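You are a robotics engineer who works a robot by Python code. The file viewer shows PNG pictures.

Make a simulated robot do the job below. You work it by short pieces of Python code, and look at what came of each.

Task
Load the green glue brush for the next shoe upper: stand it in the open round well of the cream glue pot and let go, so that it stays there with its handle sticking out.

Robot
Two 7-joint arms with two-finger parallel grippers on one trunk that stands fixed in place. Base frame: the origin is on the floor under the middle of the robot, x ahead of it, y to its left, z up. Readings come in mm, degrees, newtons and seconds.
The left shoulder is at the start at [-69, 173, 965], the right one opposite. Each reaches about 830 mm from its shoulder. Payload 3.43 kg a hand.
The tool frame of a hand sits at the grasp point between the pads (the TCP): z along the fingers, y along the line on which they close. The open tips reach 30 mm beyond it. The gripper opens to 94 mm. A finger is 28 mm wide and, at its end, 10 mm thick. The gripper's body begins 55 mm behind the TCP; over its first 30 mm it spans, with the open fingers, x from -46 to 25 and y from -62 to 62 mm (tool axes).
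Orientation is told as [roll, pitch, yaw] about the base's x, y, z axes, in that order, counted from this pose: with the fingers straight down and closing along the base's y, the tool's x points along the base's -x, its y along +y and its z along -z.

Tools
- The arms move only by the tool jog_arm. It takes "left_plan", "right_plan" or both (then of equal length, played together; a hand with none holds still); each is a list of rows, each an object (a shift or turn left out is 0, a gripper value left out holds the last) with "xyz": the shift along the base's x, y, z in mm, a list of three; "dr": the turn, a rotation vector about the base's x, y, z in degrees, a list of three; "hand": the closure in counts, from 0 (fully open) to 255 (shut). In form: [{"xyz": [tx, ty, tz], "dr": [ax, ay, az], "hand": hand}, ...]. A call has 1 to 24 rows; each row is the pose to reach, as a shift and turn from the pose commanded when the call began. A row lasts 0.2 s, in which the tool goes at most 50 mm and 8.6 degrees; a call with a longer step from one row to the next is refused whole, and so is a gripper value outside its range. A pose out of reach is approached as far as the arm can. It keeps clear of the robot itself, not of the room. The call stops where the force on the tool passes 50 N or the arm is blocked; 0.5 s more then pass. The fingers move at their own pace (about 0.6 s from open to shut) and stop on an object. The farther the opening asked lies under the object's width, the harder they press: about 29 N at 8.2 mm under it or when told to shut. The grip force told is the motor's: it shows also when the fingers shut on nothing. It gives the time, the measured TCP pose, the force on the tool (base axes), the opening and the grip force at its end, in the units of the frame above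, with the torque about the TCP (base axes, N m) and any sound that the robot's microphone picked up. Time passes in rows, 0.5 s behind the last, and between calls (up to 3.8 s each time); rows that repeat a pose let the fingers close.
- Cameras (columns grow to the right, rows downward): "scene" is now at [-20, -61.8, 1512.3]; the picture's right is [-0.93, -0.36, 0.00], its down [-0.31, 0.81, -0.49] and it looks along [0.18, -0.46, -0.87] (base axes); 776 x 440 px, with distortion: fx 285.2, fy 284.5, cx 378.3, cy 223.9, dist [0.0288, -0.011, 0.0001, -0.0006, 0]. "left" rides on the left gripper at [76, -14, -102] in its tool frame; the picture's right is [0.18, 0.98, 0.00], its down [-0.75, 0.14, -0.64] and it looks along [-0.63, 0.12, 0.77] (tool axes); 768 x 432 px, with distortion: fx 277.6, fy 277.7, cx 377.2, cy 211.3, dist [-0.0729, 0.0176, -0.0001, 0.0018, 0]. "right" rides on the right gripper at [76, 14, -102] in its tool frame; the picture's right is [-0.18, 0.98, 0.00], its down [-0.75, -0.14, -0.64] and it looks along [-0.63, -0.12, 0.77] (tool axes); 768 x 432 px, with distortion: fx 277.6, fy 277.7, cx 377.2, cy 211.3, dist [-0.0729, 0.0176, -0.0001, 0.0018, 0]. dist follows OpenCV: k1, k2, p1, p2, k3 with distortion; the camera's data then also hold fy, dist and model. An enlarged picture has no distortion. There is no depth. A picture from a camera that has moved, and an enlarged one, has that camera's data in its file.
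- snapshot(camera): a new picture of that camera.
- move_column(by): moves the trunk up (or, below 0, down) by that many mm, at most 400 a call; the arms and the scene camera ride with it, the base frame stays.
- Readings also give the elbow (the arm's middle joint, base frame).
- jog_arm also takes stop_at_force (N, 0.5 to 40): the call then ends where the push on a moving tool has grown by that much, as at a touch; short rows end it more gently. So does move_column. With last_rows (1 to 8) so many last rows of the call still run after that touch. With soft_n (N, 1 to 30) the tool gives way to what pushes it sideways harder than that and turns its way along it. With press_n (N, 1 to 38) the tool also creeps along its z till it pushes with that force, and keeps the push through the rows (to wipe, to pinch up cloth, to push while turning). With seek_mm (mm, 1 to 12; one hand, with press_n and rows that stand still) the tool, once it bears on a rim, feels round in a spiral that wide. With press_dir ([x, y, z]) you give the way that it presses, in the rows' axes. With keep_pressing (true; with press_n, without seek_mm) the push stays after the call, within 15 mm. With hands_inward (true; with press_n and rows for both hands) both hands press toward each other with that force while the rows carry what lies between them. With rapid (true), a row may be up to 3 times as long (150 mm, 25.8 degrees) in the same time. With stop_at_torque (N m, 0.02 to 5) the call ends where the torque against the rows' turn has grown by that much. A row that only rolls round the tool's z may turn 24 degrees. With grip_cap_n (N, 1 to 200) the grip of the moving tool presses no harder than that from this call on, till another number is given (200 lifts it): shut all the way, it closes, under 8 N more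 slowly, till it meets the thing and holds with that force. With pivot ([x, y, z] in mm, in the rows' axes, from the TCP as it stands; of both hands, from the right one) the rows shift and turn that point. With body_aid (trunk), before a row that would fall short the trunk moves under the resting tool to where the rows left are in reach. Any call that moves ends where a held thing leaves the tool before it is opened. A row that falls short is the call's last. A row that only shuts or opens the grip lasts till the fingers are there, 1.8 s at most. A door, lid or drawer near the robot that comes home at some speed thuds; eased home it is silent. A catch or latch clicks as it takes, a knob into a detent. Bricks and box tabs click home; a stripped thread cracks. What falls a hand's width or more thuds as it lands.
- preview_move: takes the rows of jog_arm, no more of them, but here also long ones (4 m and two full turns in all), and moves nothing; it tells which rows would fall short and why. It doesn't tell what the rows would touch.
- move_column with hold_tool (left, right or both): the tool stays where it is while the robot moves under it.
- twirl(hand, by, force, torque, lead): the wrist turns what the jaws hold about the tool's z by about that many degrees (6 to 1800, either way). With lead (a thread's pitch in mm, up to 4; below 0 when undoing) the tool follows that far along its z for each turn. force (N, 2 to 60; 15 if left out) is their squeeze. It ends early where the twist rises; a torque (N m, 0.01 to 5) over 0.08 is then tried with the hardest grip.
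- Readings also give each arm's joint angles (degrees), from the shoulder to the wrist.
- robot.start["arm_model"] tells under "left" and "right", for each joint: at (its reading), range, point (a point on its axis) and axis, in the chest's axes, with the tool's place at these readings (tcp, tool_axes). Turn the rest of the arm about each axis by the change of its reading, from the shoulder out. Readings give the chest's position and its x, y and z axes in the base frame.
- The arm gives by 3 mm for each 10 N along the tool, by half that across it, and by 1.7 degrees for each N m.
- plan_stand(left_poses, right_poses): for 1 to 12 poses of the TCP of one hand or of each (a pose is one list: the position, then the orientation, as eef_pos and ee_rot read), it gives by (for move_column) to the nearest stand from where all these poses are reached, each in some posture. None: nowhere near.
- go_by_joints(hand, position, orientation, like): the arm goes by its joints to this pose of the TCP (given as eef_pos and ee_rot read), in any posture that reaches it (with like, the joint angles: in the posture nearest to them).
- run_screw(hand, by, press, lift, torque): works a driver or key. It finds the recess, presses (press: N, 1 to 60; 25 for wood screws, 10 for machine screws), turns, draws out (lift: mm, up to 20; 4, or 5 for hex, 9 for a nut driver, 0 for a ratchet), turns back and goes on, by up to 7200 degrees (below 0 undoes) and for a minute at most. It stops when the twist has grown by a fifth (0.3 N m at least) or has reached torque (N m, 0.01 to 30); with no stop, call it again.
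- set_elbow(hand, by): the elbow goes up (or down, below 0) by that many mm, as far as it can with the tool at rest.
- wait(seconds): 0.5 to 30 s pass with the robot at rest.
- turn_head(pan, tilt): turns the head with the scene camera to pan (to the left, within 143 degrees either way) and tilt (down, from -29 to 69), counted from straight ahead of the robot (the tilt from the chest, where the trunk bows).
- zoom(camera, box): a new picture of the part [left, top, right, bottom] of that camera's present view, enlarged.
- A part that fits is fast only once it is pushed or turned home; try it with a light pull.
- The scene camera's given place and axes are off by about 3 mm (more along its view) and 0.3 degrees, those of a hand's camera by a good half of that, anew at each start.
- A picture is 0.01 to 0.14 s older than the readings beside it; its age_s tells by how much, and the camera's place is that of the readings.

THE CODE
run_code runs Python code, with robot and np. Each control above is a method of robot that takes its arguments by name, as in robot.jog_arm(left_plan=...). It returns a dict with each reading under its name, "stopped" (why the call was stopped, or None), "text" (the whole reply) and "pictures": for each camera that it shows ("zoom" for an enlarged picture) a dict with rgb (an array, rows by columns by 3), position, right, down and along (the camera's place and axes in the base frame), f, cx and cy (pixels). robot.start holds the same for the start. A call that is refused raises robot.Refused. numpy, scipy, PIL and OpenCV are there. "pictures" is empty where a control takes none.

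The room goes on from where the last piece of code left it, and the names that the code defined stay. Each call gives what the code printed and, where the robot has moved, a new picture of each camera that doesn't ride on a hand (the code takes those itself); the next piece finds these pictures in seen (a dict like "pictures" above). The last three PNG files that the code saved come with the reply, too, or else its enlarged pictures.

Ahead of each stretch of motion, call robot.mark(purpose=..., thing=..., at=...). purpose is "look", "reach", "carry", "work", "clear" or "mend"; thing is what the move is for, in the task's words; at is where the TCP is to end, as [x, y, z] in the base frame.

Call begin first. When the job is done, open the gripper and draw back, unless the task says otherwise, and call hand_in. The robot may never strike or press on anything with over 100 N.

Request:
begin()

```text
The code runs in /workdir/runs/start0.
time: 0.0
left_eef_pos: [296.6, -25.7, 1195.0]
left_ee_rot: [0.1, 0.1, 0.0]
left_force: [-0.5, -1.2, 0.2]
left_torque: [0.04, 0.04, 0.03]
left_gripper_width: 94.1
left_grasp_force: 0.0
left_joint angles: [-59.4, 29.2, -18.3, 43.5, -13.6, 114.4, 36.2]
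left_elbow: [83.6, 117.3, 1245.2]
right_eef_pos: [283.7, -324.0, 1168.4]
right_ee_rot: [0.0, 0.1, 0.0]
right_force: [-0.1, 0.8, -0.2]
right_torque: [0.0, 0.04, -0.01]
right_gripper_width: 94.0
right_grasp_force: 0.1
right_joint angles: [10.9, -1.5, 13.9, 65.6, -20.7, 105.7, -6.1]
right_elbow: [7.5, -281.6, 1259.4]
trunk travel left (down, up): [-244.0, 92.0]
chest position: [-98.5, -0.1, 971.2]
chest axes: [[0.9861, 0.0002, -0.1664], [-0.0002, 1.0, 0.0], [0.1664, 0.0, 0.9861]]
head pan, tilt: [-69.1, 60.4]
at 0 s; pictures: scene
```

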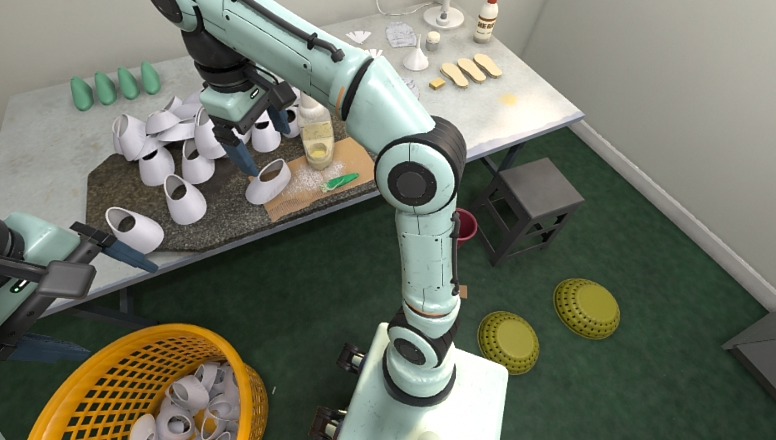

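```python
from PIL import Image
import cv2
print(robot.start.keys())
print(robot.start["arm_model"])
z=robot.zoom(camera="scene",box=[270,90,400,220])
print(z['text'])
def info(p): return {k:v for k,v in p.items() if k!='rgb'}
Z0=z['pictures']['zoom'];print(info(Z0),Z0['rgb'].shape)
Image.fromarray(Z0['rgb']).save('z0.png')
r=robot.snapshot(camera='right');R0=r['pictures']['right'];print(info(R0))
Image.fromarray(R0['rgb']).save('r0.png')
r=robot.snapshot(camera='left');L0=r['pictures']['left'];print(info(L0))
Image.fromarray(L0['rgb']).save('l0.png')
S0=robot.start['pictures']['scene'];print(info(S0))
```

```text
dict_keys(['stopped', 'text', 'time', 'left_eef_pos', 'left_ee_rot', 'left_force', 'left_torque', 'left_gripper_width', 'left_grasp_force', 'left_joint angles', 'left_elbow', 'right_eef_pos', 'right_ee_rot', 'right_force', 'right_torque', 'right_gripper_width', 'right_grasp_force', 'right_joint angles', 'right_elbow', 'trunk travel left (down, up)', 'chest position', 'chest axes', 'head pan, tilt', 'pictures', 'arm_model'])
{'left': {'at': [-59.44, 29.16, -18.28, 43.54, -13.61, 114.42, 36.16], 'range': [[-129.0, 129.0], [-84.0, 118.0], [-147.0, 147.0], [2.0, 147.0], [-164.0, 164.0], [-115.0, 115.0], [-172.0, 172.0]], 'point': [[30.0, 119.2, -148.5], [30.0, 173.4, 0.0], [54.0, 164.3, 93.3], [134.4, 118.8, 302.2], [185.2, 82.9, 382.6], [317.9, -25.8, 489.9], [329.6, -25.8, 420.9]], 'axis': [[0.0, 0.3429, 0.9394], [0.8611, 0.4777, -0.1744], [-0.2478, 0.0947, -0.9642], [0.6784, 0.7275, -0.1029], [-0.6561, 0.5367, -0.5306], [0.5815, 0.8077, 0.098], [-0.1669, 0.0004, 0.986]], 'slides': [False, False, False, False, False, False, False], 'tcp': [352.1, -25.8, 287.8], 'tool_axes': [[-0.986, -0.0004, -0.1669], [-0.0003, 1.0, -0.0005], [0.1669, -0.0004, -0.986]]}, 'right':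 {'at': [10.94, -1.47, 13.93, 65.58, -20.71, 105.71, -6.15], 'range': [[-129.0, 129.0], [-84.0, 118.0], [-147.0, 147.0], [2.0, 147.0], [-164.0, 164.0], [-115.0, 115.0], [-172.0, 172.0]], 'point': [[30.0, -119.2, -148.5], [30.0, -173.4, 0.0], [27.6, -206.2, 91.0], [57.3, -281.0, 304.8], [127.4, -302.4, 375.2], [309.3, -323.2, 461.5], [321.0, -323.2, 392.5]], 'axis': [[0.0, 0.3429, -0.9394], [0.1898, 0.9223, 0.3367], [-0.0251, -0.3382, 0.9407], [-0.0521, 0.9402, 0.3366], [0.8986, -0.1029, 0.4265], [0.1053, 0.9943, 0.0181], [0.1667, 0.0003, -0.986]], 'slides': [False, False, False, False, False, False, False], 'tcp': [343.5, -323.1, 259.4], 'tool_axes': [[-0.986, -0.0002, -0.1667], [-0.0003, 1.0, 0.0002], [0.1667, 0.0003, -0.986]]}}
3.41 times; it has an f, cx and cy of its own
{'position': array([ -20. ,  -61.8, 1512.3]), 'right': array([-0.9341, -0.3569,  0.    ]), 'down': array([-0.3105,  0.8125, -0.4934]), 'along': array([ 0.1761, -0.4609, -0.8698]), 'f': 973.7, 'cx': 534.9, 'cy': 455.7, 'age_s': 0.041} (443, 776, 3)
{'position': array([ 206.4, -308. , 1272.5]), 'right': array([ 1.843e-01,  9.829e-01, -9.000e-04]), 'down': array([ 0.7533, -0.1407,  0.6424]), 'along': array([ 0.6313, -0.119 , -0.7663]), 'f': 277.6, 'cx': 377.2, 'cy': 211.3, 'fy': 277.7, 'dist': array([-0.0729,  0.0176, -0.0001,  0.0018,  0.    ]), 'model': 'radial', 'age_s': 0.035}
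{'position': array([ 220.3,  -40.1, 1298.2]), 'right': array([-0.1854,  0.9827, -0.0011]), 'down': array([0.7529, 0.1428, 0.6425]), 'along': array([ 0.6315,  0.1183, -0.7663]), 'f': 277.6, 'cx': 377.2, 'cy': 211.3, 'fy': 277.7, 'dist': array([-0.0729,  0.0176, -0.0001,  0.0018,  0.    ]), 'model': 'radial', 'age_s': 0.05}
{'position': array([ -20. ,  -61.8, 1512.3]), 'right': array([-0.9341, -0.3569,  0.    ]), 'down': array([-0.3105,  0.8125, -0.4934]), 'along': array([ 0.1761, -0.4609, -0.8698]), 'f': 285.2, 'cx': 378.3, 'cy': 223.9, 'fy': 284.5, 'dist': array([ 0.0288, -0.011 ,  0.0001, -0.0006,  0.    ]), 'model': 'radial', 'age_s': 0.041}
at 0 s; pictures: z0.png, r0.png, l0.png
```

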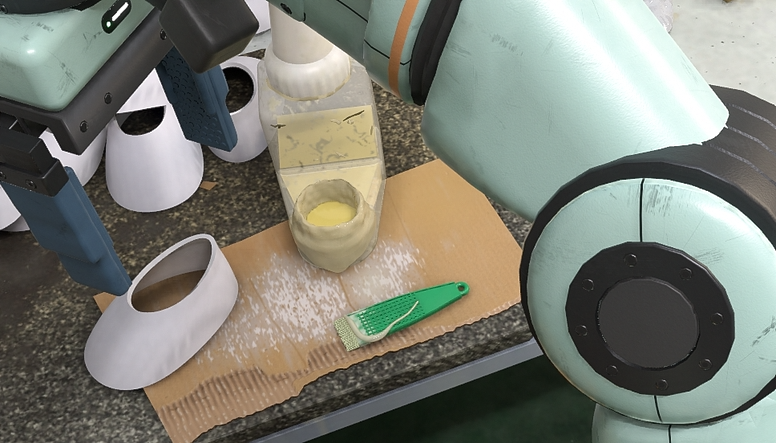

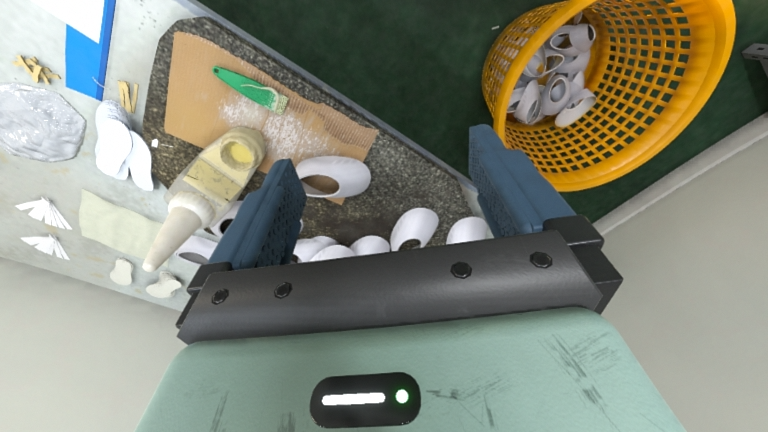

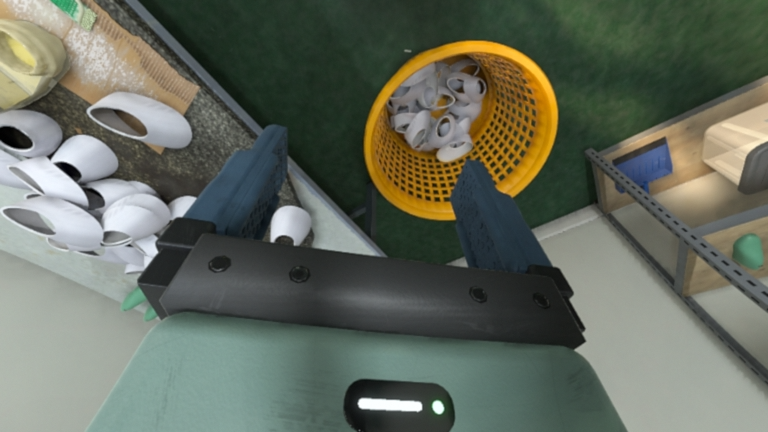

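```python
def zoom(cam,box,name):
    z=robot.zoom(camera=cam,box=box);p=z['pictures']['zoom'];Image.fromarray(p['rgb']).save(name);print(name,z['text'],info(p));return p
Z1=zoom('scene',[300,135,380,200],'z1.png')
Z2=zoom('right',[190,55,320,128],'z2.png')
Z3=zoom('right',[170,115,300,188],'z3.png')
```

```text
z1.png 6.81 times; it has an f, cx and cy of its own {'position': array([ -20. ,  -61.8, 1512.3]), 'right': array([-0.9341, -0.3569,  0.    ]), 'down': array([-0.3105,  0.8125, -0.4934]), 'along': array([ 0.1761, -0.4609, -0.8698]), 'f': 1941.1, 'cx': 647.7, 'cy': 605.1, 'age_s': 0.041}
z2.png 5.39 times; it has an f, cx and cy of its own {'position': array([ 206.4, -308. , 1272.5]), 'right': array([ 1.843e-01,  9.829e-01, -9.000e-04]), 'down': array([ 0.7533, -0.1407,  0.6424]), 'along': array([ 0.6313, -0.119 , -0.7663]), 'f': 1496.3, 'cx': 1073.4, 'cy': 888.5, 'age_s': 0.035}
z3.png 5.48 times; it has an f, cx and cy of its own {'position': array([ 206.4, -308. , 1272.5]), 'right': array([ 1.843e-01,  9.829e-01, -9.000e-04]), 'down': array([ 0.7533, -0.1407,  0.6424]), 'along': array([ 0.6313, -0.119 , -0.7663]), 'f': 1521.3, 'cx': 1194.4, 'cy': 558.5, 'age_s': 0.035}
at 0 s; pictures: z1.png, z2.png, z3.png
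```

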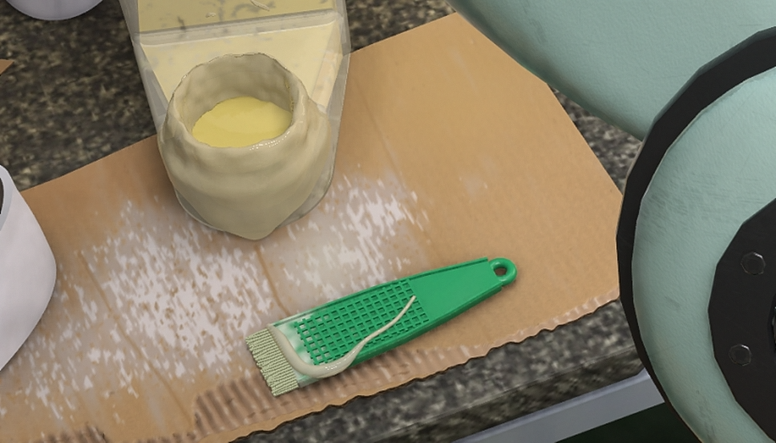

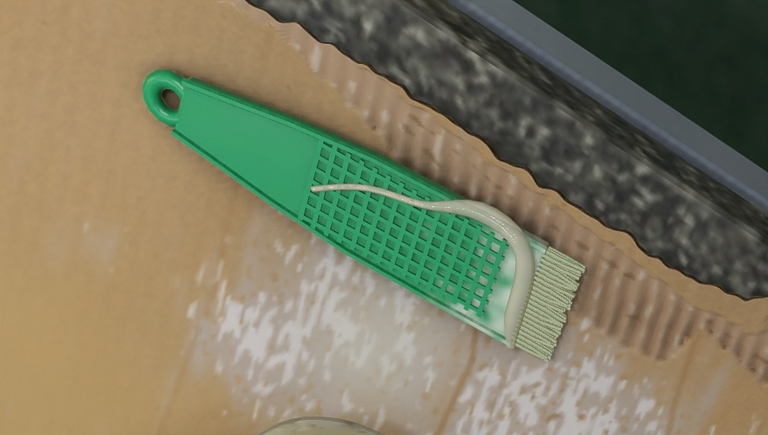

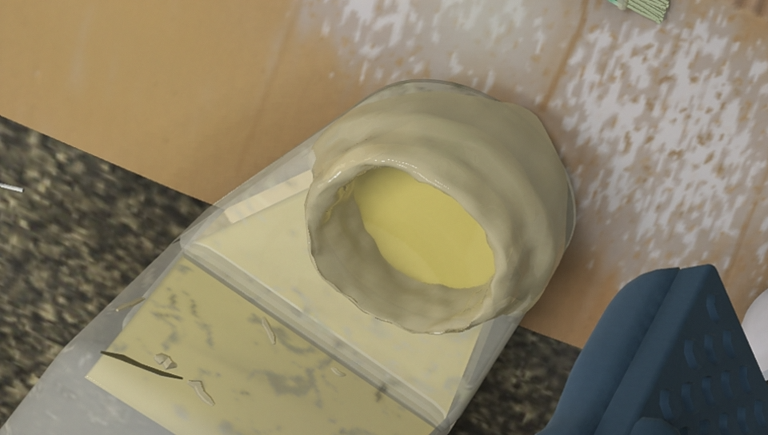

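```python
def ray(p,u,v):
    if 'dist' in p:
        K=np.array([[p['f'],0,p['cx']],[0,p['fy'],p['cy']],[0,0,1.]])
        x,y=cv2.undistortPoints(np.array([[[u,v]]],float),K,np.array(p['dist'],float))[0,0]
    else: x=(u-p['cx'])/p['f'];y=(v-p['cy'])/p['f']
    d=p['along']+x*p['right']+y*p['down'];return np.array(p['position'],float),d/np.linalg.norm(d)
def tri(*obs):
    A=np.zeros((3,3));b=np.zeros(3);rs=[]
    for p,u,v in obs:
        o,d=ray(p,u,v);M=np.eye(3)-np.outer(d,d);A+=M;b+=M@o;rs.append((o,M))
    X=np.linalg.solve(A,b);return X.round(1),[round(np.linalg.norm(M@(X-o)),1) for o,M in rs]
def onz(p,u,v,z):
    o,d=ray(p,u,v);return o+d*(z-o[2])/d[2]
def proj(p,X):
    X=np.atleast_2d(np.array(X,float))-p['position']
    c=np.stack([X@p['right'],X@p['down'],X@p['along']],1)
    if 'dist' in p:
        K=np.array([[p['f'],0,p['cx']],[0,p['fy'],p['cy']],[0,0,1.]])
        return cv2.projectPoints(c,np.zeros(3),np.zeros(3),K,np.array(p['dist'],float))[0][:,0]
    return np.stack([p['cx']+p['f']*c[:,0]/c[:,2],p['cy']+p['f']*c[:,1]/c[:,2]],1)
print('hole',tri((Z1,501,269),(Z2,169,99)))
print('bristle corner A(pot side)',tri((Z1,246,338),(Z2,550,360)))
print('bristle corner B',tri((Z1,274,395),(Z2,586,266)))
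print('body corner A',tri((Z1,268,325),(Z2,512,346)))
print('body corner B',tri((Z1,299,384),(Z2,549,247)))
print('drip end',tri((Z1,414,297),(Z2,312,189)))
print('card corner',tri((Z0,440,158),(R0,165,130)))
print('card corner2',tri((Z0,94,297),(R0,342,205)))
print('card corner3',tri((S0,272,221),(R0,379,130)))
```

```text
hole (array([ 259.6, -592.8,  784.1]), [np.float64(2.3), np.float64(2.3)])
bristle corner A(pot side) (array([ 351.1, -509. ,  791.9]), [np.float64(1.3), np.float64(1.3)])
bristle corner B (array([ 327. , -487.8,  786.6]), [np.float64(1.1), np.float64(1.1)])
body corner A (array([ 344.4, -518.7,  792.9]), [np.float64(1.3), np.float64(1.3)])
body corner B (array([ 319.3, -497.3,  786.3]), [np.float64(1.4), np.float64(1.4)])
drip end (array([ 290. , -561.2,  787.4]), [np.float64(1.5), np.float64(1.5)])
card corner (array([ 320. , -696.7,  837.8]), [np.float64(1.6), np.float64(1.6)])
card corner2 (array([ 572.7, -456.5,  790.4]), [np.float64(1.2), np.float64(1.2)])
card corner3 (array([ 414.8, -342.7,  793.2]), [np.float64(2.5), np.float64(2.5)])
at 0 s; pictures: none, as the robot has not moved
```

```python
def crop(p,box,s,name,pts=None):
    im=Image.fromarray(p['rgb']).crop(box).resize(((box[2]-box[0])*s,(box[3]-box[1])*s),Image.BICUBIC)
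    a=np.array(im)
    if pts is not None:
        for u,v in pts: cv2.circle(a,(int((u+.5-box[0])*s),int((v+.5-box[1])*s)),2,(255,0,0),-1)
    Image.fromarray(a).save(name)
crop(Z1,(130,30,370,250),4,'a.png')
crop(Z3,(280,60,600,360),3,'b.png')
Z4=zoom('left',[0,0,130,115],'z4.png')
```

```text
z4.png 3.43 times; it has an f, cx and cy of its own {'position': array([ 220.3,  -40.1, 1298.2]), 'right': array([-0.1854,  0.9827, -0.0011]), 'down': array([0.7529, 0.1428, 0.6425]), 'along': array([ 0.6315,  0.1183, -0.7663]), 'f': 951.0, 'cx': 1455.7, 'cy': 786.0, 'age_s': 0.05}
at 0 s; pictures: a.png, b.png, z4.png
```

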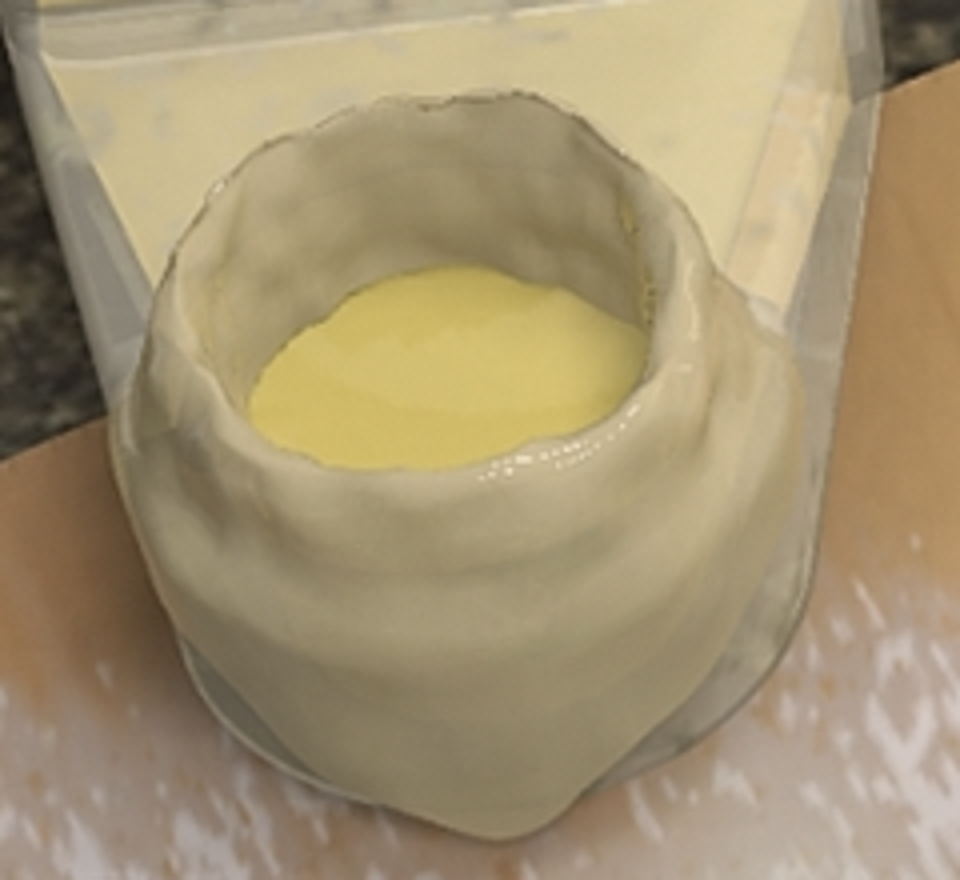

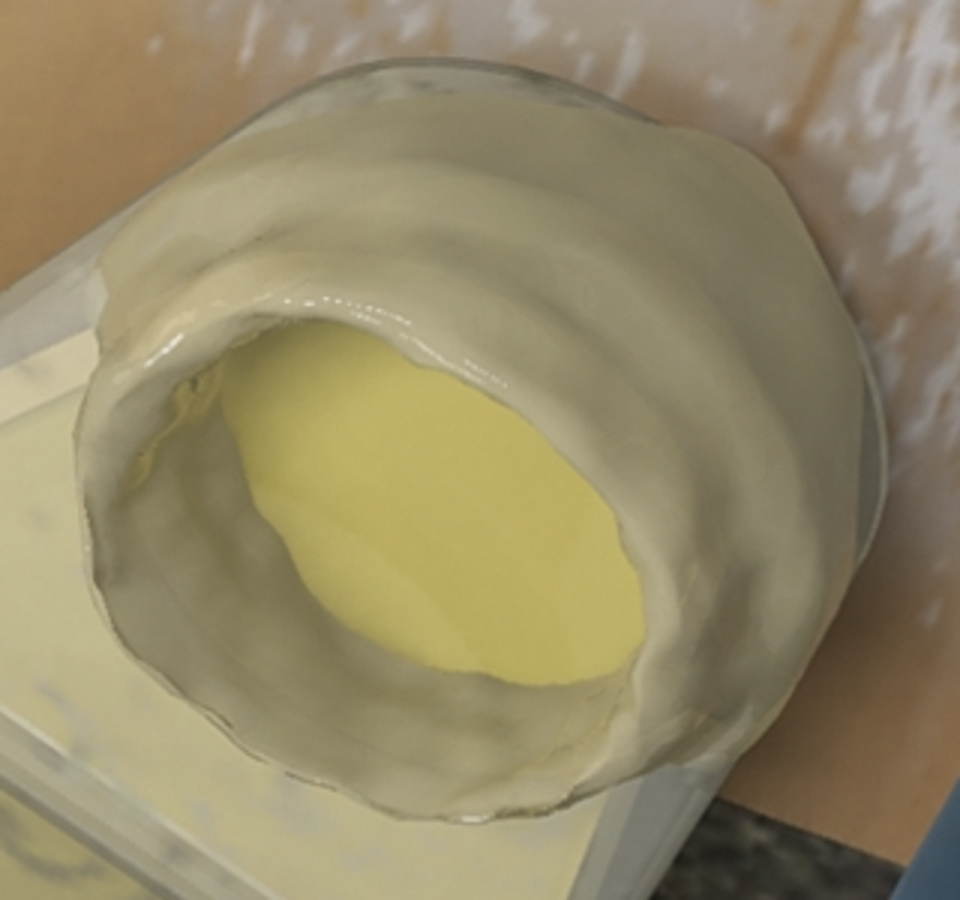

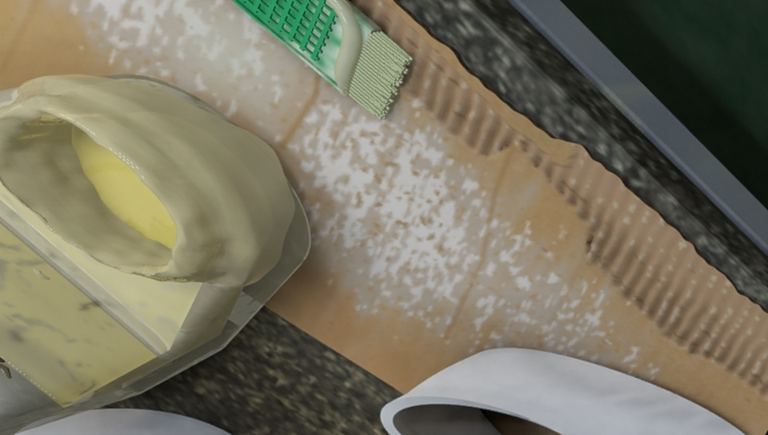

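```python
from scipy.optimize import least_squares
ra=[(170,290),(185,240),(220,185),(270,140),(350,105),(430,102),(520,92),(580,120),(640,165),(680,230),(690,300),(675,370),(630,420),(560,455),(490,475),(400,487),(320,480),(250,450),(200,380)]
ra=[(130+u/4-.5,30+v/4-.5) for u,v in ra]
rb=[(90,440),(115,385),(165,345),(230,310),(300,300),(390,320),(480,375),(560,435),(630,520),(660,600),(655,690),(620,760),(560,808),(470,820),(390,812),(290,772),(210,712),(130,650),(92,560)]
rb=[(280+u/3-.5,60+v/3-.5) for u,v in rb]
def fit(sets,x0):
    def res(x):
        return np.concatenate([[np.linalg.norm(onz(p,u,v,x[2])[:2]-x[:2])-x[3] for u,v in pts] for p,pts in sets])
    s=least_squares(res,x0);return s.x.round(1),np.std(s.fun).round(2)
print('rim',fit([(Z1,ra),(Z3,rb)],[370,-570,850,25]))
ga=[(250,400),(285,345),(330,312),(390,277),(450,265),(520,280),(580,298),(640,335)]
ga=[(130+u/4-.5,30+v/4-.5) for u,v in ga]
gb=[(222,380),(240,460),(265,520),(310,595),(370,645),(440,670),(540,685),(615,670)]
gb=[(280+u/3-.5,60+v/3-.5) for u,v in gb]
print('glue',fit([(Z1,ga),(Z3,gb)],[370,-570,830,25]))
print('tip',tri((Z1,246,338),(Z2,550,360),(Z4,384,119)),tri((Z2,550,360),(Z4,384,119)))
print('tip',tri((Z1,274,395),(Z2,586,266),(Z4,412,59)),tri((Z2,586,266),(Z4,412,59)))
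print('yellow stain',tri((Z1,130+648/4,30+295/4),(Z3,280+193/3,60+385/3)))
Z5=zoom('right',[110,100,330,285],'z5.png')
Z6=zoom('scene',[230,60,420,235],'z6.png')
```

```text
rim (array([ 386.7, -593.4,  849.2,   29.8]), np.float64(1.57))
glue (array([ 387.6, -591.9,  828.7,   24.2]), np.float64(1.2))
tip (array([ 358.7, -518.6,  769.4]), [np.float64(4.9), np.float64(1.2), np.float64(4.0)]) (array([ 359. , -519.3,  764. ]), [np.float64(1.4), np.float64(1.4)])
tip (array([ 331.6, -494.1,  769.8]), [np.float64(4.2), np.float64(0.9), np.float64(3.6)]) (array([ 331.9, -495. ,  764.3]), [np.float64(1.3), np.float64(1.3)])
yellow stain (array([ 366.9, -606.5,  841.5]), [np.float64(2.1), np.float64(2.1)])
z5.png 2.20 times; it has an f, cx and cy of its own {'position': array([ 206.4, -308. , 1272.5]), 'right': array([ 1.843e-01,  9.829e-01, -9.000e-04]), 'down': array([ 0.7533, -0.1407,  0.6424]), 'along': array([ 0.6313, -0.119 , -0.7663]), 'f': 610.1, 'cx': 751.5, 'cy': 262.0, 'age_s': 0.035}
z6.png 2.54 times; it has an f, cx and cy of its own {'position': array([ -20. ,  -61.8, 1512.3]), 'right': array([-0.9341, -0.3569,  0.    ]), 'down': array([-0.3105,  0.8125, -0.4934]), 'along': array([ 0.1761, -0.4609, -0.8698]), 'f': 725.2, 'cx': 522.0, 'cy': 414.2, 'age_s': 0.041}
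at 0 s; pictures: z5.png, z6.png
```

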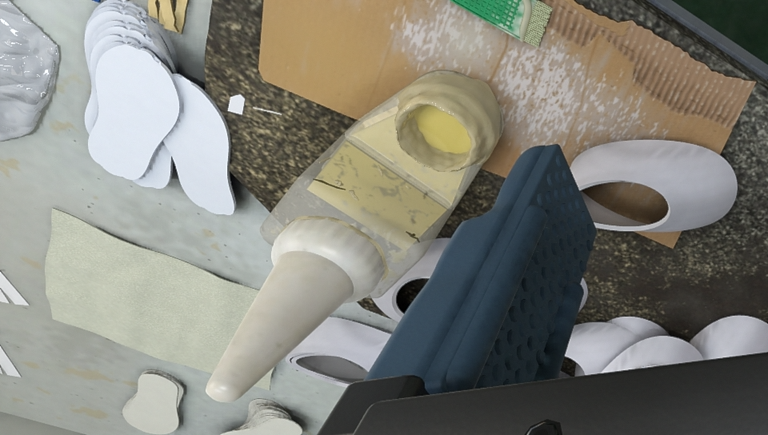

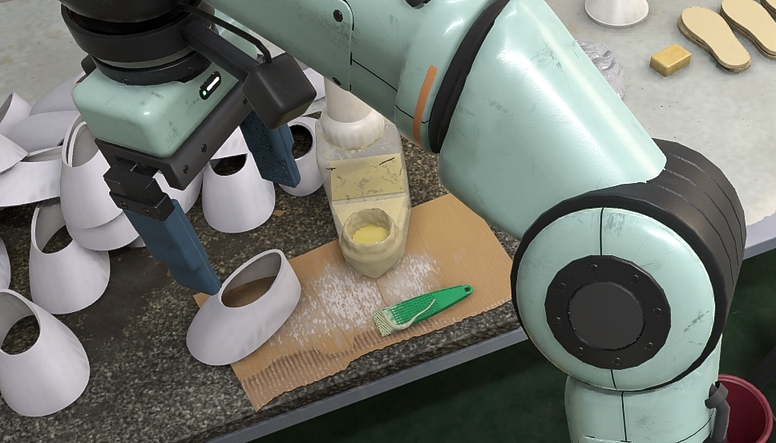

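```python
from scipy.spatial.transform import Rotation as Rot
RB=np.diag([-1.,1,-1])
def Rm(rpy): return Rot.from_euler('xyz',rpy,degrees=True).as_matrix()@RB
for zz in (765,772,780):
    h=onz(Z2,169,99,zz);t=(onz(Z2,550,360,zz)+onz(Z2,586,266,zz))/2
    print(zz,h.round(1),t.round(1),np.degrees(np.arctan2(*(t-h)[[1,0]])),np.linalg.norm(t-h),np.linalg.norm(onz(Z2,550,360,zz)-onz(Z2,586,266,zz)))
cur={'p':np.array(robot.start['right_eef_pos'],float),'R':Rm(robot.start['right_ee_rot'])}
def row(p,R,hand=None):
    d={'xyz':[float(x) for x in np.array(p)-cur['p']],'dr':[float(x) for x in Rot.from_matrix(R@cur['R'].T).as_rotvec(degrees=True)]}
    if hand is not None:d['hand']=int(round(hand))
    return d
for yaw in (70,90,110):
    rows=[row([250,-612,890],Rm([0,-20,50])),row([277,-580,797],Rm([0,-20,50])),row([285,-570,900],Rm([0,-10,55])),row([385,-585,980],Rm([0,62,yaw])),row([385,-585,885],Rm([0,62,yaw]))]
    print(yaw,robot.preview_move(right_plan=rows)['text'])
```

```text
765 [ 262.6 -601.5  765. ] [ 346.6 -507.1  765. ] 48.3630711667523 126.34933619340579 36.31801911674871
772 [ 261.9 -597.4  772. ] [ 344.7 -504.3  772. ] 48.36307116675228 124.60658672866907 35.81708092203495
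780 [ 261.  -592.8  780. ] [ 342.5 -501.2  780. ] 48.36307116675229 122.61487305468441 35.24458012807634
70 every row is in reach
90 every row is in reach
110 every row is in reach
at 0 s; pictures: scene
```

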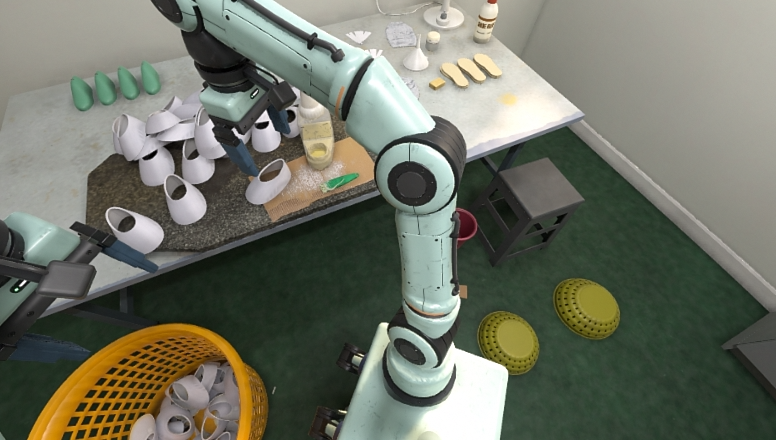

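```python
def ease(n):
    t=np.arange(1,n+1)/n;return 0.5*t+0.5*(3*t**2-2*t**3) if n<4 else 0.25*t+0.75*(3*t**2-2*t**3)
def slerp(Ra,Rb,s): return Rot.from_rotvec(s*Rot.from_matrix(Rb@Ra.T).as_rotvec()).as_matrix()@Ra
def show(r):
    print({k:r[k] for k in r if k.startswith('right') or k in('stopped','time','chest position')})
    for l in r['text'].split('\n'):
        if 'sound' in l or 'stop' in l: print(l)
def run(poses,**kw):
    rows=[row(*q) for q in poses]
    r=robot.jog_arm(right_plan=rows,**kw)
    if r['stopped']: cur['p']=np.array(r['right_eef_pos'],float);cur['R']=Rm(r['right_ee_rot'])
    else: cur['p']=np.array(poses[-1][0],float);cur['R']=poses[-1][1]
    show(r);return r
def bez(P,s):
    P=[np.array(x,float) for x in P]
    while len(P)>1:P=[(1-s)*a+s*b for a,b in zip(P,P[1:])]
    return P[0]
Rg=Rm([0,-20,48.4]);pre=np.array([250,-611,882.])
P=[cur['p'],[245,-585,1040],pre]
poses=[(bez(P,s),slerp(cur['R'],Rg,s),110*s) for s in ease(14)]
print(robot.preview_move(right_plan=[row(*q) for q in poses])['text'])
robot.mark(purpose='reach',thing='green glue brush',at=[270,-589,803])
r=run(poses)
R1=robot.snapshot(camera='right')['pictures']['right'];print(info(R1));Image.fromarray(R1['rgb']).save('r1.png')
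```

```text
every row is in reach
{'stopped': None, 'time': 3.6, 'right_eef_pos': [249.5, -608.9, 881.8], 'right_ee_rot': [0.2, -20.2, 48.4], 'right_force': [-0.6, -0.7, 0.2], 'right_torque': [0.01, 0.02, -0.01], 'right_gripper_width': 52.8, 'right_grasp_force': 0.0, 'right_joint angles': [51.5, 28.0, -12.0, 61.2, 24.0, 78.0, -117.5], 'right_elbow': [68.3, -405.5, 1147.1], "right joints allow a turn about the tool's z of": [300.0, -60.0], 'chest position': [-98.5, -0.1, 971.2]}
{'position': array([ 167.4, -678.6,  950.2]), 'right': array([-0.6213,  0.7808,  0.0655]), 'down': array([0.429 , 0.2691, 0.8623]), 'along': array([ 0.6557,  0.5638, -0.5022]), 'f': 277.6, 'cx': 377.2, 'cy': 211.3, 'fy': 277.7, 'dist': array([-0.0729,  0.0176, -0.0001,  0.0018,  0.    ]), 'model': 'radial', 'age_s': 0.015}
at 4 s; pictures: scene, r1.png
```

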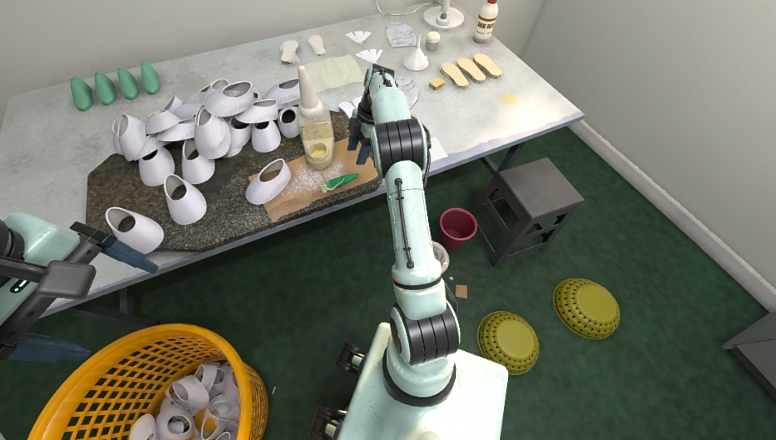

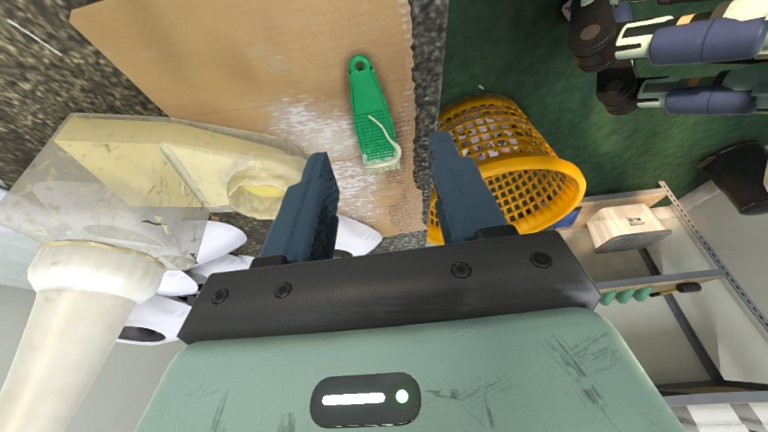

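```python
r1=r
Y1=zoom('right',[320,45,430,180],'y1.png')
Y2=zoom('right',[200,140,330,230],'y2.png')
Y3=zoom('right',[310,48,420,120],'y3.png')
```

```text
y1.png 3.11 times; it has an f, cx and cy of its own {'position': array([ 167.4, -678.6,  950.2]), 'right': array([-0.6213,  0.7808,  0.0655]), 'down': array([0.429 , 0.2691, 0.8623]), 'along': array([ 0.6557,  0.5638, -0.5022]), 'f': 864.2, 'cx': 391.9, 'cy': 532.7, 'age_s': 0.015}
y2.png 4.67 times; it has an f, cx and cy of its own {'position': array([ 167.4, -678.6,  950.2]), 'right': array([-0.6213,  0.7808,  0.0655]), 'down': array([0.429 , 0.2691, 0.8623]), 'along': array([ 0.6557,  0.5638, -0.5022]), 'f': 1297.2, 'cx': 924.1, 'cy': 344.9, 'age_s': 0.015}
y3.png 5.72 times; it has an f, cx and cy of its own {'position': array([ 167.4, -678.6,  950.2]), 'right': array([-0.6213,  0.7808,  0.0655]), 'down': array([0.429 , 0.2691, 0.8623]), 'along': array([ 0.6557,  0.5638, -0.5022]), 'f': 1586.8, 'cx': 457.3, 'cy': 960.9, 'age_s': 0.015}
at 4 s; pictures: y1.png, y2.png, y3.png
```

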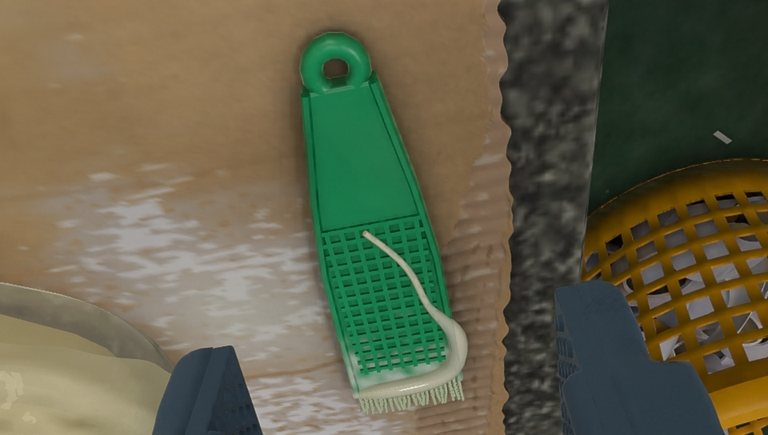

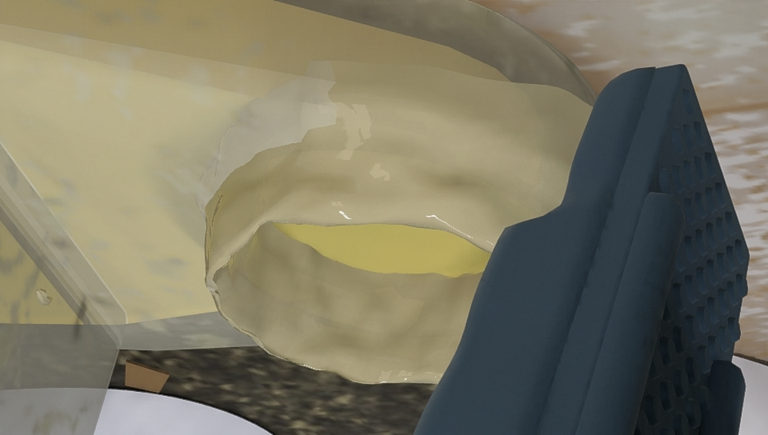

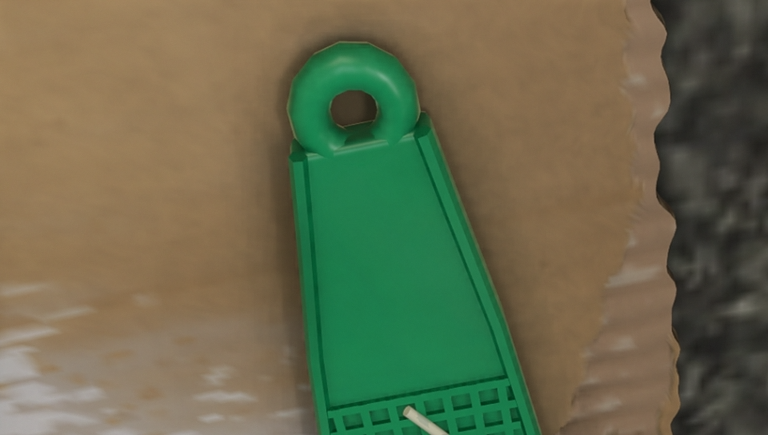

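```python
print('hole',tri((Y3,354,108),(Z2,169,99)),tri((Y3,354,108),(Z1,501,269)))
print('drip end',tri((Y3,407,411),(Z2,312,189)),tri((Y3,407,411),(Z1,414,297)))
print('tipA',tri((Y1,364,414),(Z2,550,360)),tri((Y1,364,414),(Z4,384,119)))
print('tipB',tri((Y1,463,400),(Z2,586,266)),tri((Y1,463,400),(Z4,412,59)))
print('card corner',tri((R1,71,11),(R0,165,130)))
print('sliver',tri((R1,60,53),(Z5,281,112)))
rc=[(208,280),(230,245),(275,217),(345,215),(432,217),(480,238),(225,320),(270,352),(330,373),(400,381),(435,381)]
print('rim',fit([(Y2,rc),(Z3,rb)],[370,-570,850,25]),fit([(Y2,rc),(Z1,ra)],[370,-570,850,25]))
gc=[(275,226),(300,243),(335,260),(380,272),(450,276),(480,273)]
print('glue',fit([(Y2,gc),(Z3,gb)],[370,-570,830,25]))
S1=seen['scene']
print('cone tip',tri((S1,302,67),(Z5,222,395)))
# card features by plane sweep
def ortho(p,z,x0,x1,y0,y1,res=0.25):
    xs=np.arange(x0,x1,res);ys=np.arange(y0,y1,res);X,Y=np.meshgrid(xs,ys)
    uv=proj(p,np.stack([X.ravel(),Y.ravel(),np.full(X.size,z)],1)).astype(np.float32)
    return cv2.remap(p['rgb'],uv[:,0].reshape(X.shape),uv[:,1].reshape(X.shape),cv2.INTER_LINEAR)
a=ortho(Y1,770,240,370,-620,-480);b=ortho(Z2,770,240,370,-620,-480)
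Image.fromarray(np.hstack([a,b])).save('o.png')
```

```text
hole (array([ 262. , -605.5,  756.6]), [np.float64(1.7), np.float64(1.7)]) (array([ 261.5, -607.8,  764.6]), [np.float64(4.6), np.float64(4.6)])
drip end (array([ 294.1, -573.2,  759.8]), [np.float64(1.6), np.float64(1.6)]) (array([ 293.9, -575.6,  765.5]), [np.float64(4.6), np.float64(4.6)])
tipA (array([ 361.7, -522.1,  755.8]), [np.float64(1.4), np.float64(1.4)]) (array([ 358.6, -523.7,  758. ]), [np.float64(0.6), np.float64(0.6)])
tipB (array([ 334.5, -497.8,  756.2]), [np.float64(0.8), np.float64(0.8)]) (array([ 331.8, -499.7,  758.3]), [np.float64(0.0), np.float64(0.0)])
card corner (array([ 341.5, -775.3,  748.7]), [np.float64(3.0), np.float64(3.0)])
sliver (array([ 377.7, -783.1,  749.7]), [np.float64(1.4), np.float64(1.4)])
rim (array([ 405.9, -620.9,  804.2,   31.9]), np.float64(1.79)) (array([ 409.6, -627.4,  805. ,   31.8]), np.float64(5.1))
glue (array([ 404.2, -615.3,  802.5,   20.1]), np.float64(4.73))
cone tip (array([ 514.5, -793.2,  970.3]), [np.float64(0.7), np.float64(0.7)])
at 4 s; pictures: o.png
```

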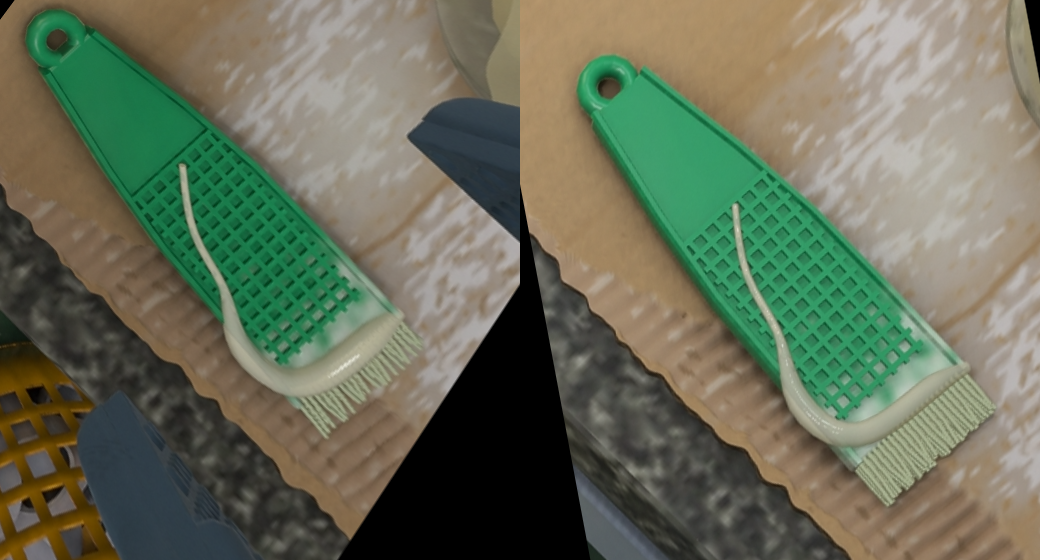

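```python
F1=zoom('scene',[0,215,170,375],'f1.png')
F2=zoom('right',[270,115,510,250],'f2.png')
F3=zoom('scene',[295,105,415,200],'f3.png')
```

```text
f1.png 2.80 times; it has an f, cx and cy of its own {'position': array([ -20. ,  -61.8, 1512.3]), 'right': array([-0.9342, -0.3568,  0.    ]), 'down': array([-0.3103,  0.8125, -0.4934]), 'along': array([ 0.176 , -0.461 , -0.8698]), 'f': 799.2, 'cx': 1121.8, 'cy': 24.7, 'age_s': 0.02}
f2.png 3.13 times; it has an f, cx and cy of its own {'position': array([ 167.4, -678.6,  950.2]), 'right': array([-0.6213,  0.7808,  0.0655]), 'down': array([0.429 , 0.2691, 0.8623]), 'along': array([ 0.6557,  0.5638, -0.5022]), 'f': 869.1, 'cx': 343.0, 'cy': 310.1, 'age_s': 0.015}
f3.png 4.67 times; it has an f, cx and cy of its own {'position': array([ -20. ,  -61.8, 1512.3]), 'right': array([-0.9342, -0.3568,  0.    ]), 'down': array([-0.3103,  0.8125, -0.4934]), 'along': array([ 0.176 , -0.461 , -0.8698]), 'f': 1332.5, 'cx': 496.1, 'cy': 554.1, 'age_s': 0.02}
at 4 s; pictures: f1.png, f2.png, f3.png
```

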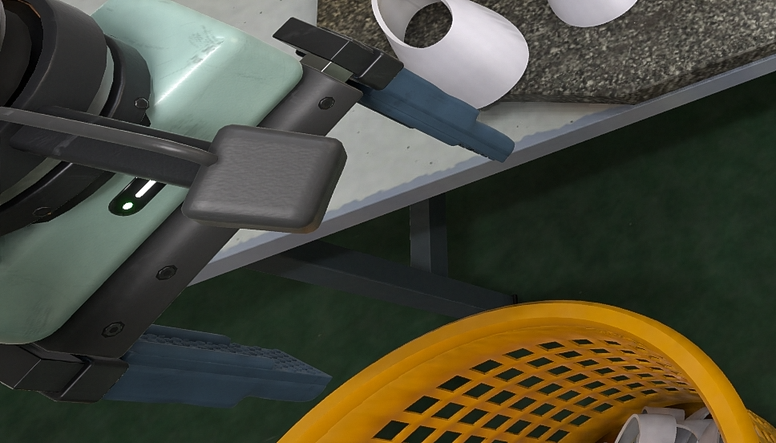

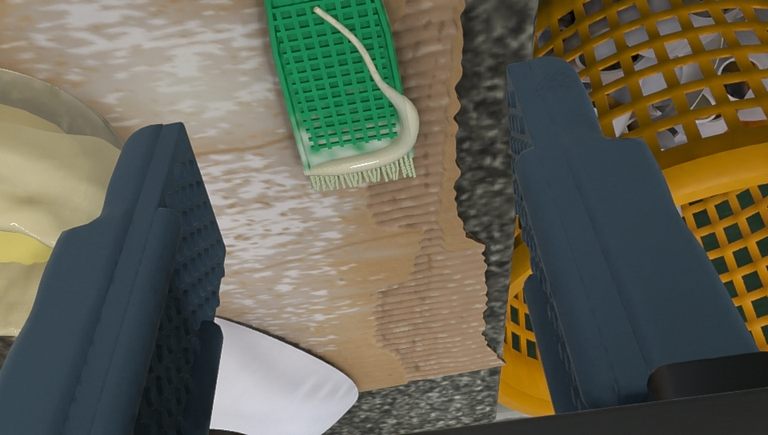

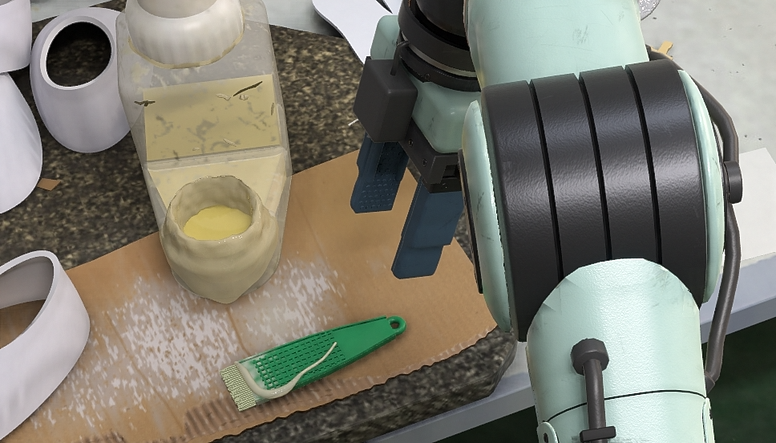

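```python
T1=np.array(r1['right_eef_pos']);RT1=Rm(r1['right_ee_rot'])
def tool_on_y(p,u,v,y,T,RT):
    o,d=ray(p,u,v);o=RT.T@(o-T);d=RT.T@d;return (o+d*(y-o[1])/d[1]).round(1)
for uv in [(182,122),(226,252),(222,290),(176,210),(217,322)]: print(uv,tool_on_y(F2,*uv,-26.4,T1,RT1))
print('proj fingertips in F2',proj(F2,[T1+RT1@np.array([x,y,30]) for x in(12,-12) for y in(-26.4,26.4)]).round())
print('proj fingertips in F3',proj(F3,[T1+RT1@np.array([x,y,30]) for x in(12,-12) for y in(-26.4,36.4)]).round())
# card matches
def matches(pa,pb,z,box,res=0.3,w=22,srch=45,step=40):
    a=cv2.cvtColor(ortho(pa,z,*box,res),cv2.COLOR_RGB2GRAY).astype(np.float32);b=cv2.cvtColor(ortho(pb,z,*box,res),cv2.COLOR_RGB2GRAY).astype(np.float32)
    out=[]
    for y in range(w+srch,a.shape[0]-w-srch,step):
        for x in range(w+srch,a.shape[1]-w-srch,step):
            t=a[y-w:y+w+1,x-w:x+w+1]
            if t.min()==0 or t.std()<4: continue
            m=cv2.matchTemplate(b[y-w-srch:y+w+srch+1,x-w-srch:x+w+srch+1],t,cv2.TM_CCOEFF_NORMED)
            _,mx,_,l=cv2.minMaxLoc(m)
            if mx>0.85:
                A=[box[0]+x*res,box[2]+y*res,z];B=[A[0]+(l[0]-srch)*res,A[1]+(l[1]-srch)*res,z]
                out.append((tuple(proj(pa,A)[0]),tuple(proj(pb,B)[0]),mx))
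    return out
M=matches(Y1,Z2,753,(220,420,-660,-460))
for a,b,m in M: print(tri((Y1,*a),(Z2,*b)),round(m,2))
```

```text
(182, 122) [  9.3 -26.4  39.2]
(226, 252) [-19.8 -26.4  39.3]
(222, 290) [-21.1 -26.4  28.7]
(176, 210) [  3.4 -26.4  19.8]
(217, 322) [-21.3 -26.4  19.6]
proj fingertips in F2 [[169. 134.]
 [484.  80.]
 [209. 248.]
 [495. 204.]]
proj fingertips in F3 [[394. 221.]
 [436. 286.]
 [362. 224.]
 [404. 289.]]
(array([ 326.2, -640.6,  752.9]), [np.float64(1.8), np.float64(1.8)]) 0.98
(array([ 338.4, -640.5,  752.6]), [np.float64(1.7), np.float64(1.7)]) 0.97
(array([ 350.4, -640.5,  752.6]), [np.float64(1.7), np.float64(1.7)]) 0.97
(array([ 314.2, -628.5,  752.8]), [np.float64(1.8), np.float64(1.8)]) 0.98
(array([ 326.2, -628.5,  752.8]), [np.float64(1.8), np.float64(1.8)]) 1.0
(array([ 338.3, -628.5,  752.7]), [np.float64(1.7), np.float64(1.7)]) 0.99
(array([ 350.6, -628.5,  752.6]), [np.float64(1.8), np.float64(1.8)]) 0.98
(array([ 265.2, -617.1,  755.1]), [np.float64(2.1), np.float64(2.1)]) 0.85
(array([ 277.7, -616.8,  754. ]), [np.float64(2.1), np.float64(2.1)]) 0.95
(array([ 314. , -616.4,  752.8]), [np.float64(1.6), np.float64(1.6)]) 0.98
(array([ 326.2, -616.5,  752.9]), [np.float64(1.8), np.float64(1.8)]) 0.98
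(array([ 338.4, -616.4,  752.6]), [np.float64(1.7), np.float64(1.7)]) 0.98
(array([ 350.5, -616.4,  752.7]), [np.float64(1.8), np.float64(1.8)]) 0.99
(array([ 290.8, -605.1,  754. ]), [np.float64(3.1), np.float64(3.1)]) 0.96
(array([ 301.9, -604.4,  753. ]), [np.float64(1.7), np.float64(1.7)]) 0.95
(array([ 326.2, -604.3,  752.8]), [np.float64(1.7), np.float64(1.7)]) 0.97
(array([ 338.3, -604.3,  752.7]), [np.float64(1.7), np.float64(1.7)]) 0.96
(array([ 350.6, -604.3,  752.6]), [np.float64(1.8), np.float64(1.8)]) 0.97
(array([ 362.9, -604.3,  752.4]), [np.float64(1.9), np.float64(1.9)]) 0.93
(array([ 253.6, -592.3,  753.2]), [np.float64(1.6), np.float64(1.6)]) 0.96
(array([ 298.4, -594.7,  758.4]), [np.float64(1.8), np.float64(1.8)]) 0.88
(array([ 314. , -592.2,  752.8]), [np.float64(1.6), np.float64(1.6)]) 0.96
(array([ 326.3, -592.2,  752.6]), [np.float64(1.7), np.float64(1.7)]) 0.98
(array([ 338.4, -592.2,  752.6]), [np.float64(1.7), np.float64(1.7)]) 0.99
(array([ 350.7, -592.1,  752.4]), [np.float64(1.7), np.float64(1.7)]) 0.98
(array([ 248.3, -575.7,  743.2]), [np.float64(4.5), np.float64(4.5)]) 0.91
(array([ 314.1, -580.1,  752.6]), [np.float64(1.5), np.float64(1.5)]) 0.9
(array([ 326.3, -580.2,  752.7]), [np.float64(1.7), np.float64(1.7)]) 0.99
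(array([ 338.5, -580.1,  752.6]), [np.float64(1.8), np.float64(1.8)]) 0.98
(array([ 350.6, -580.1,  752.5]), [np.float64(1.8), np.float64(1.8)]) 0.96
(array([ 253.9, -567.7,  752.2]), [np.float64(1.4), np.float64(1.4)]) 0.98
(array([ 265.7, -568.1,  753. ]), [np.float64(1.5), np.float64(1.5)]) 0.96
(array([ 326.9, -568.4,  753. ]), [np.float64(2.5), np.float64(2.5)]) 0.91
(array([ 338.6, -568. ,  752.4]), [np.float64(1.7), np.float64(1.7)]) 0.97
(array([ 350.7, -567.9,  752.4]), [np.float64(1.7), np.float64(1.7)]) 0.99
(array([ 253.8, -555.7,  752.3]), [np.float64(1.4), np.float64(1.4)]) 0.93
(array([ 265.9, -555.7,  752.3]), [np.float64(1.4), np.float64(1.4)]) 0.93
(array([ 278.4, -556. ,  752.6]), [np.float64(2.0), np.float64(2.0)]) 0.89
(array([ 297.6, -560.1,  759.3]), [np.float64(1.5), np.float64(1.5)]) 0.87
(array([ 338.6, -556.6,  753.4]), [np.float64(2.4), np.float64(2.4)]) 0.89
(array([ 350.7, -555.8,  752.3]), [np.float64(1.7), np.float64(1.7)]) 0.98
(array([ 362.8, -555.8,  752.2]), [np.float64(1.6), np.float64(1.6)]) 0.99
(array([ 266.1, -543.6,  752.2]), [np.float64(1.5), np.float64(1.5)]) 0.94
(array([ 278.4, -543.4,  751.9]), [np.float64(1.6), np.float64(1.6)]) 0.94
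(array([ 297.9, -548.1,  758.8]), [np.float64(1.6), np.float64(1.6)]) 0.91
(array([ 363. , -543.7,  752.2]), [np.float64(1.8), np.float64(1.8)]) 0.99
(array([ 375. , -543.7,  752.2]), [np.float64(1.7), np.float64(1.7)]) 0.99
(array([ 278.1, -531.6,  752.3]), [np.float64(1.5), np.float64(1.5)]) 0.94
(array([ 290.5, -531.2,  751.7]), [np.float64(1.5), np.float64(1.5)]) 0.96
(array([ 309.5, -536.5,  758.9]), [np.float64(1.5), np.float64(1.5)]) 0.91
(array([ 375.1, -531.5,  752.1]), [np.float64(1.7), np.float64(1.7)]) 0.99
(array([ 267.2, -517.2,  749.5]), [np.float64(1.3), np.float64(1.3)]) 0.86
(array([ 290.1, -519.5,  752.3]), [np.float64(1.5), np.float64(1.5)]) 0.98
(array([ 302.5, -519.3,  752. ]), [np.float64(1.5), np.float64(1.5)]) 0.94
(array([ 309.8, -524.5,  758.5]), [np.float64(1.6), np.float64(1.6)]) 0.91
(array([ 291.9, -504.8,  749.3]), [np.float64(1.4), np.float64(1.4)]) 0.96
(array([ 302.4, -507.2,  752.1]), [np.float64(1.5), np.float64(1.5)]) 0.92
(array([ 304.3, -492.4,  749.1]), [np.float64(1.4), np.float64(1.4)]) 0.97
(array([ 314.2, -495.4,  752.4]), [np.float64(1.4), np.float64(1.4)]) 0.9
(array([ 316.7, -480. ,  749. ]), [np.float64(1.5), np.float64(1.5)]) 0.99
(array([ 326.8, -482.9,  751.9]), [np.float64(1.6), np.float64(1.6)]) 0.93
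(array([ 339.4, -482.4,  751.4]), [np.float64(1.7), np.float64(1.7)]) 0.93
at 4 s; pictures: none, as the robot has not moved
```

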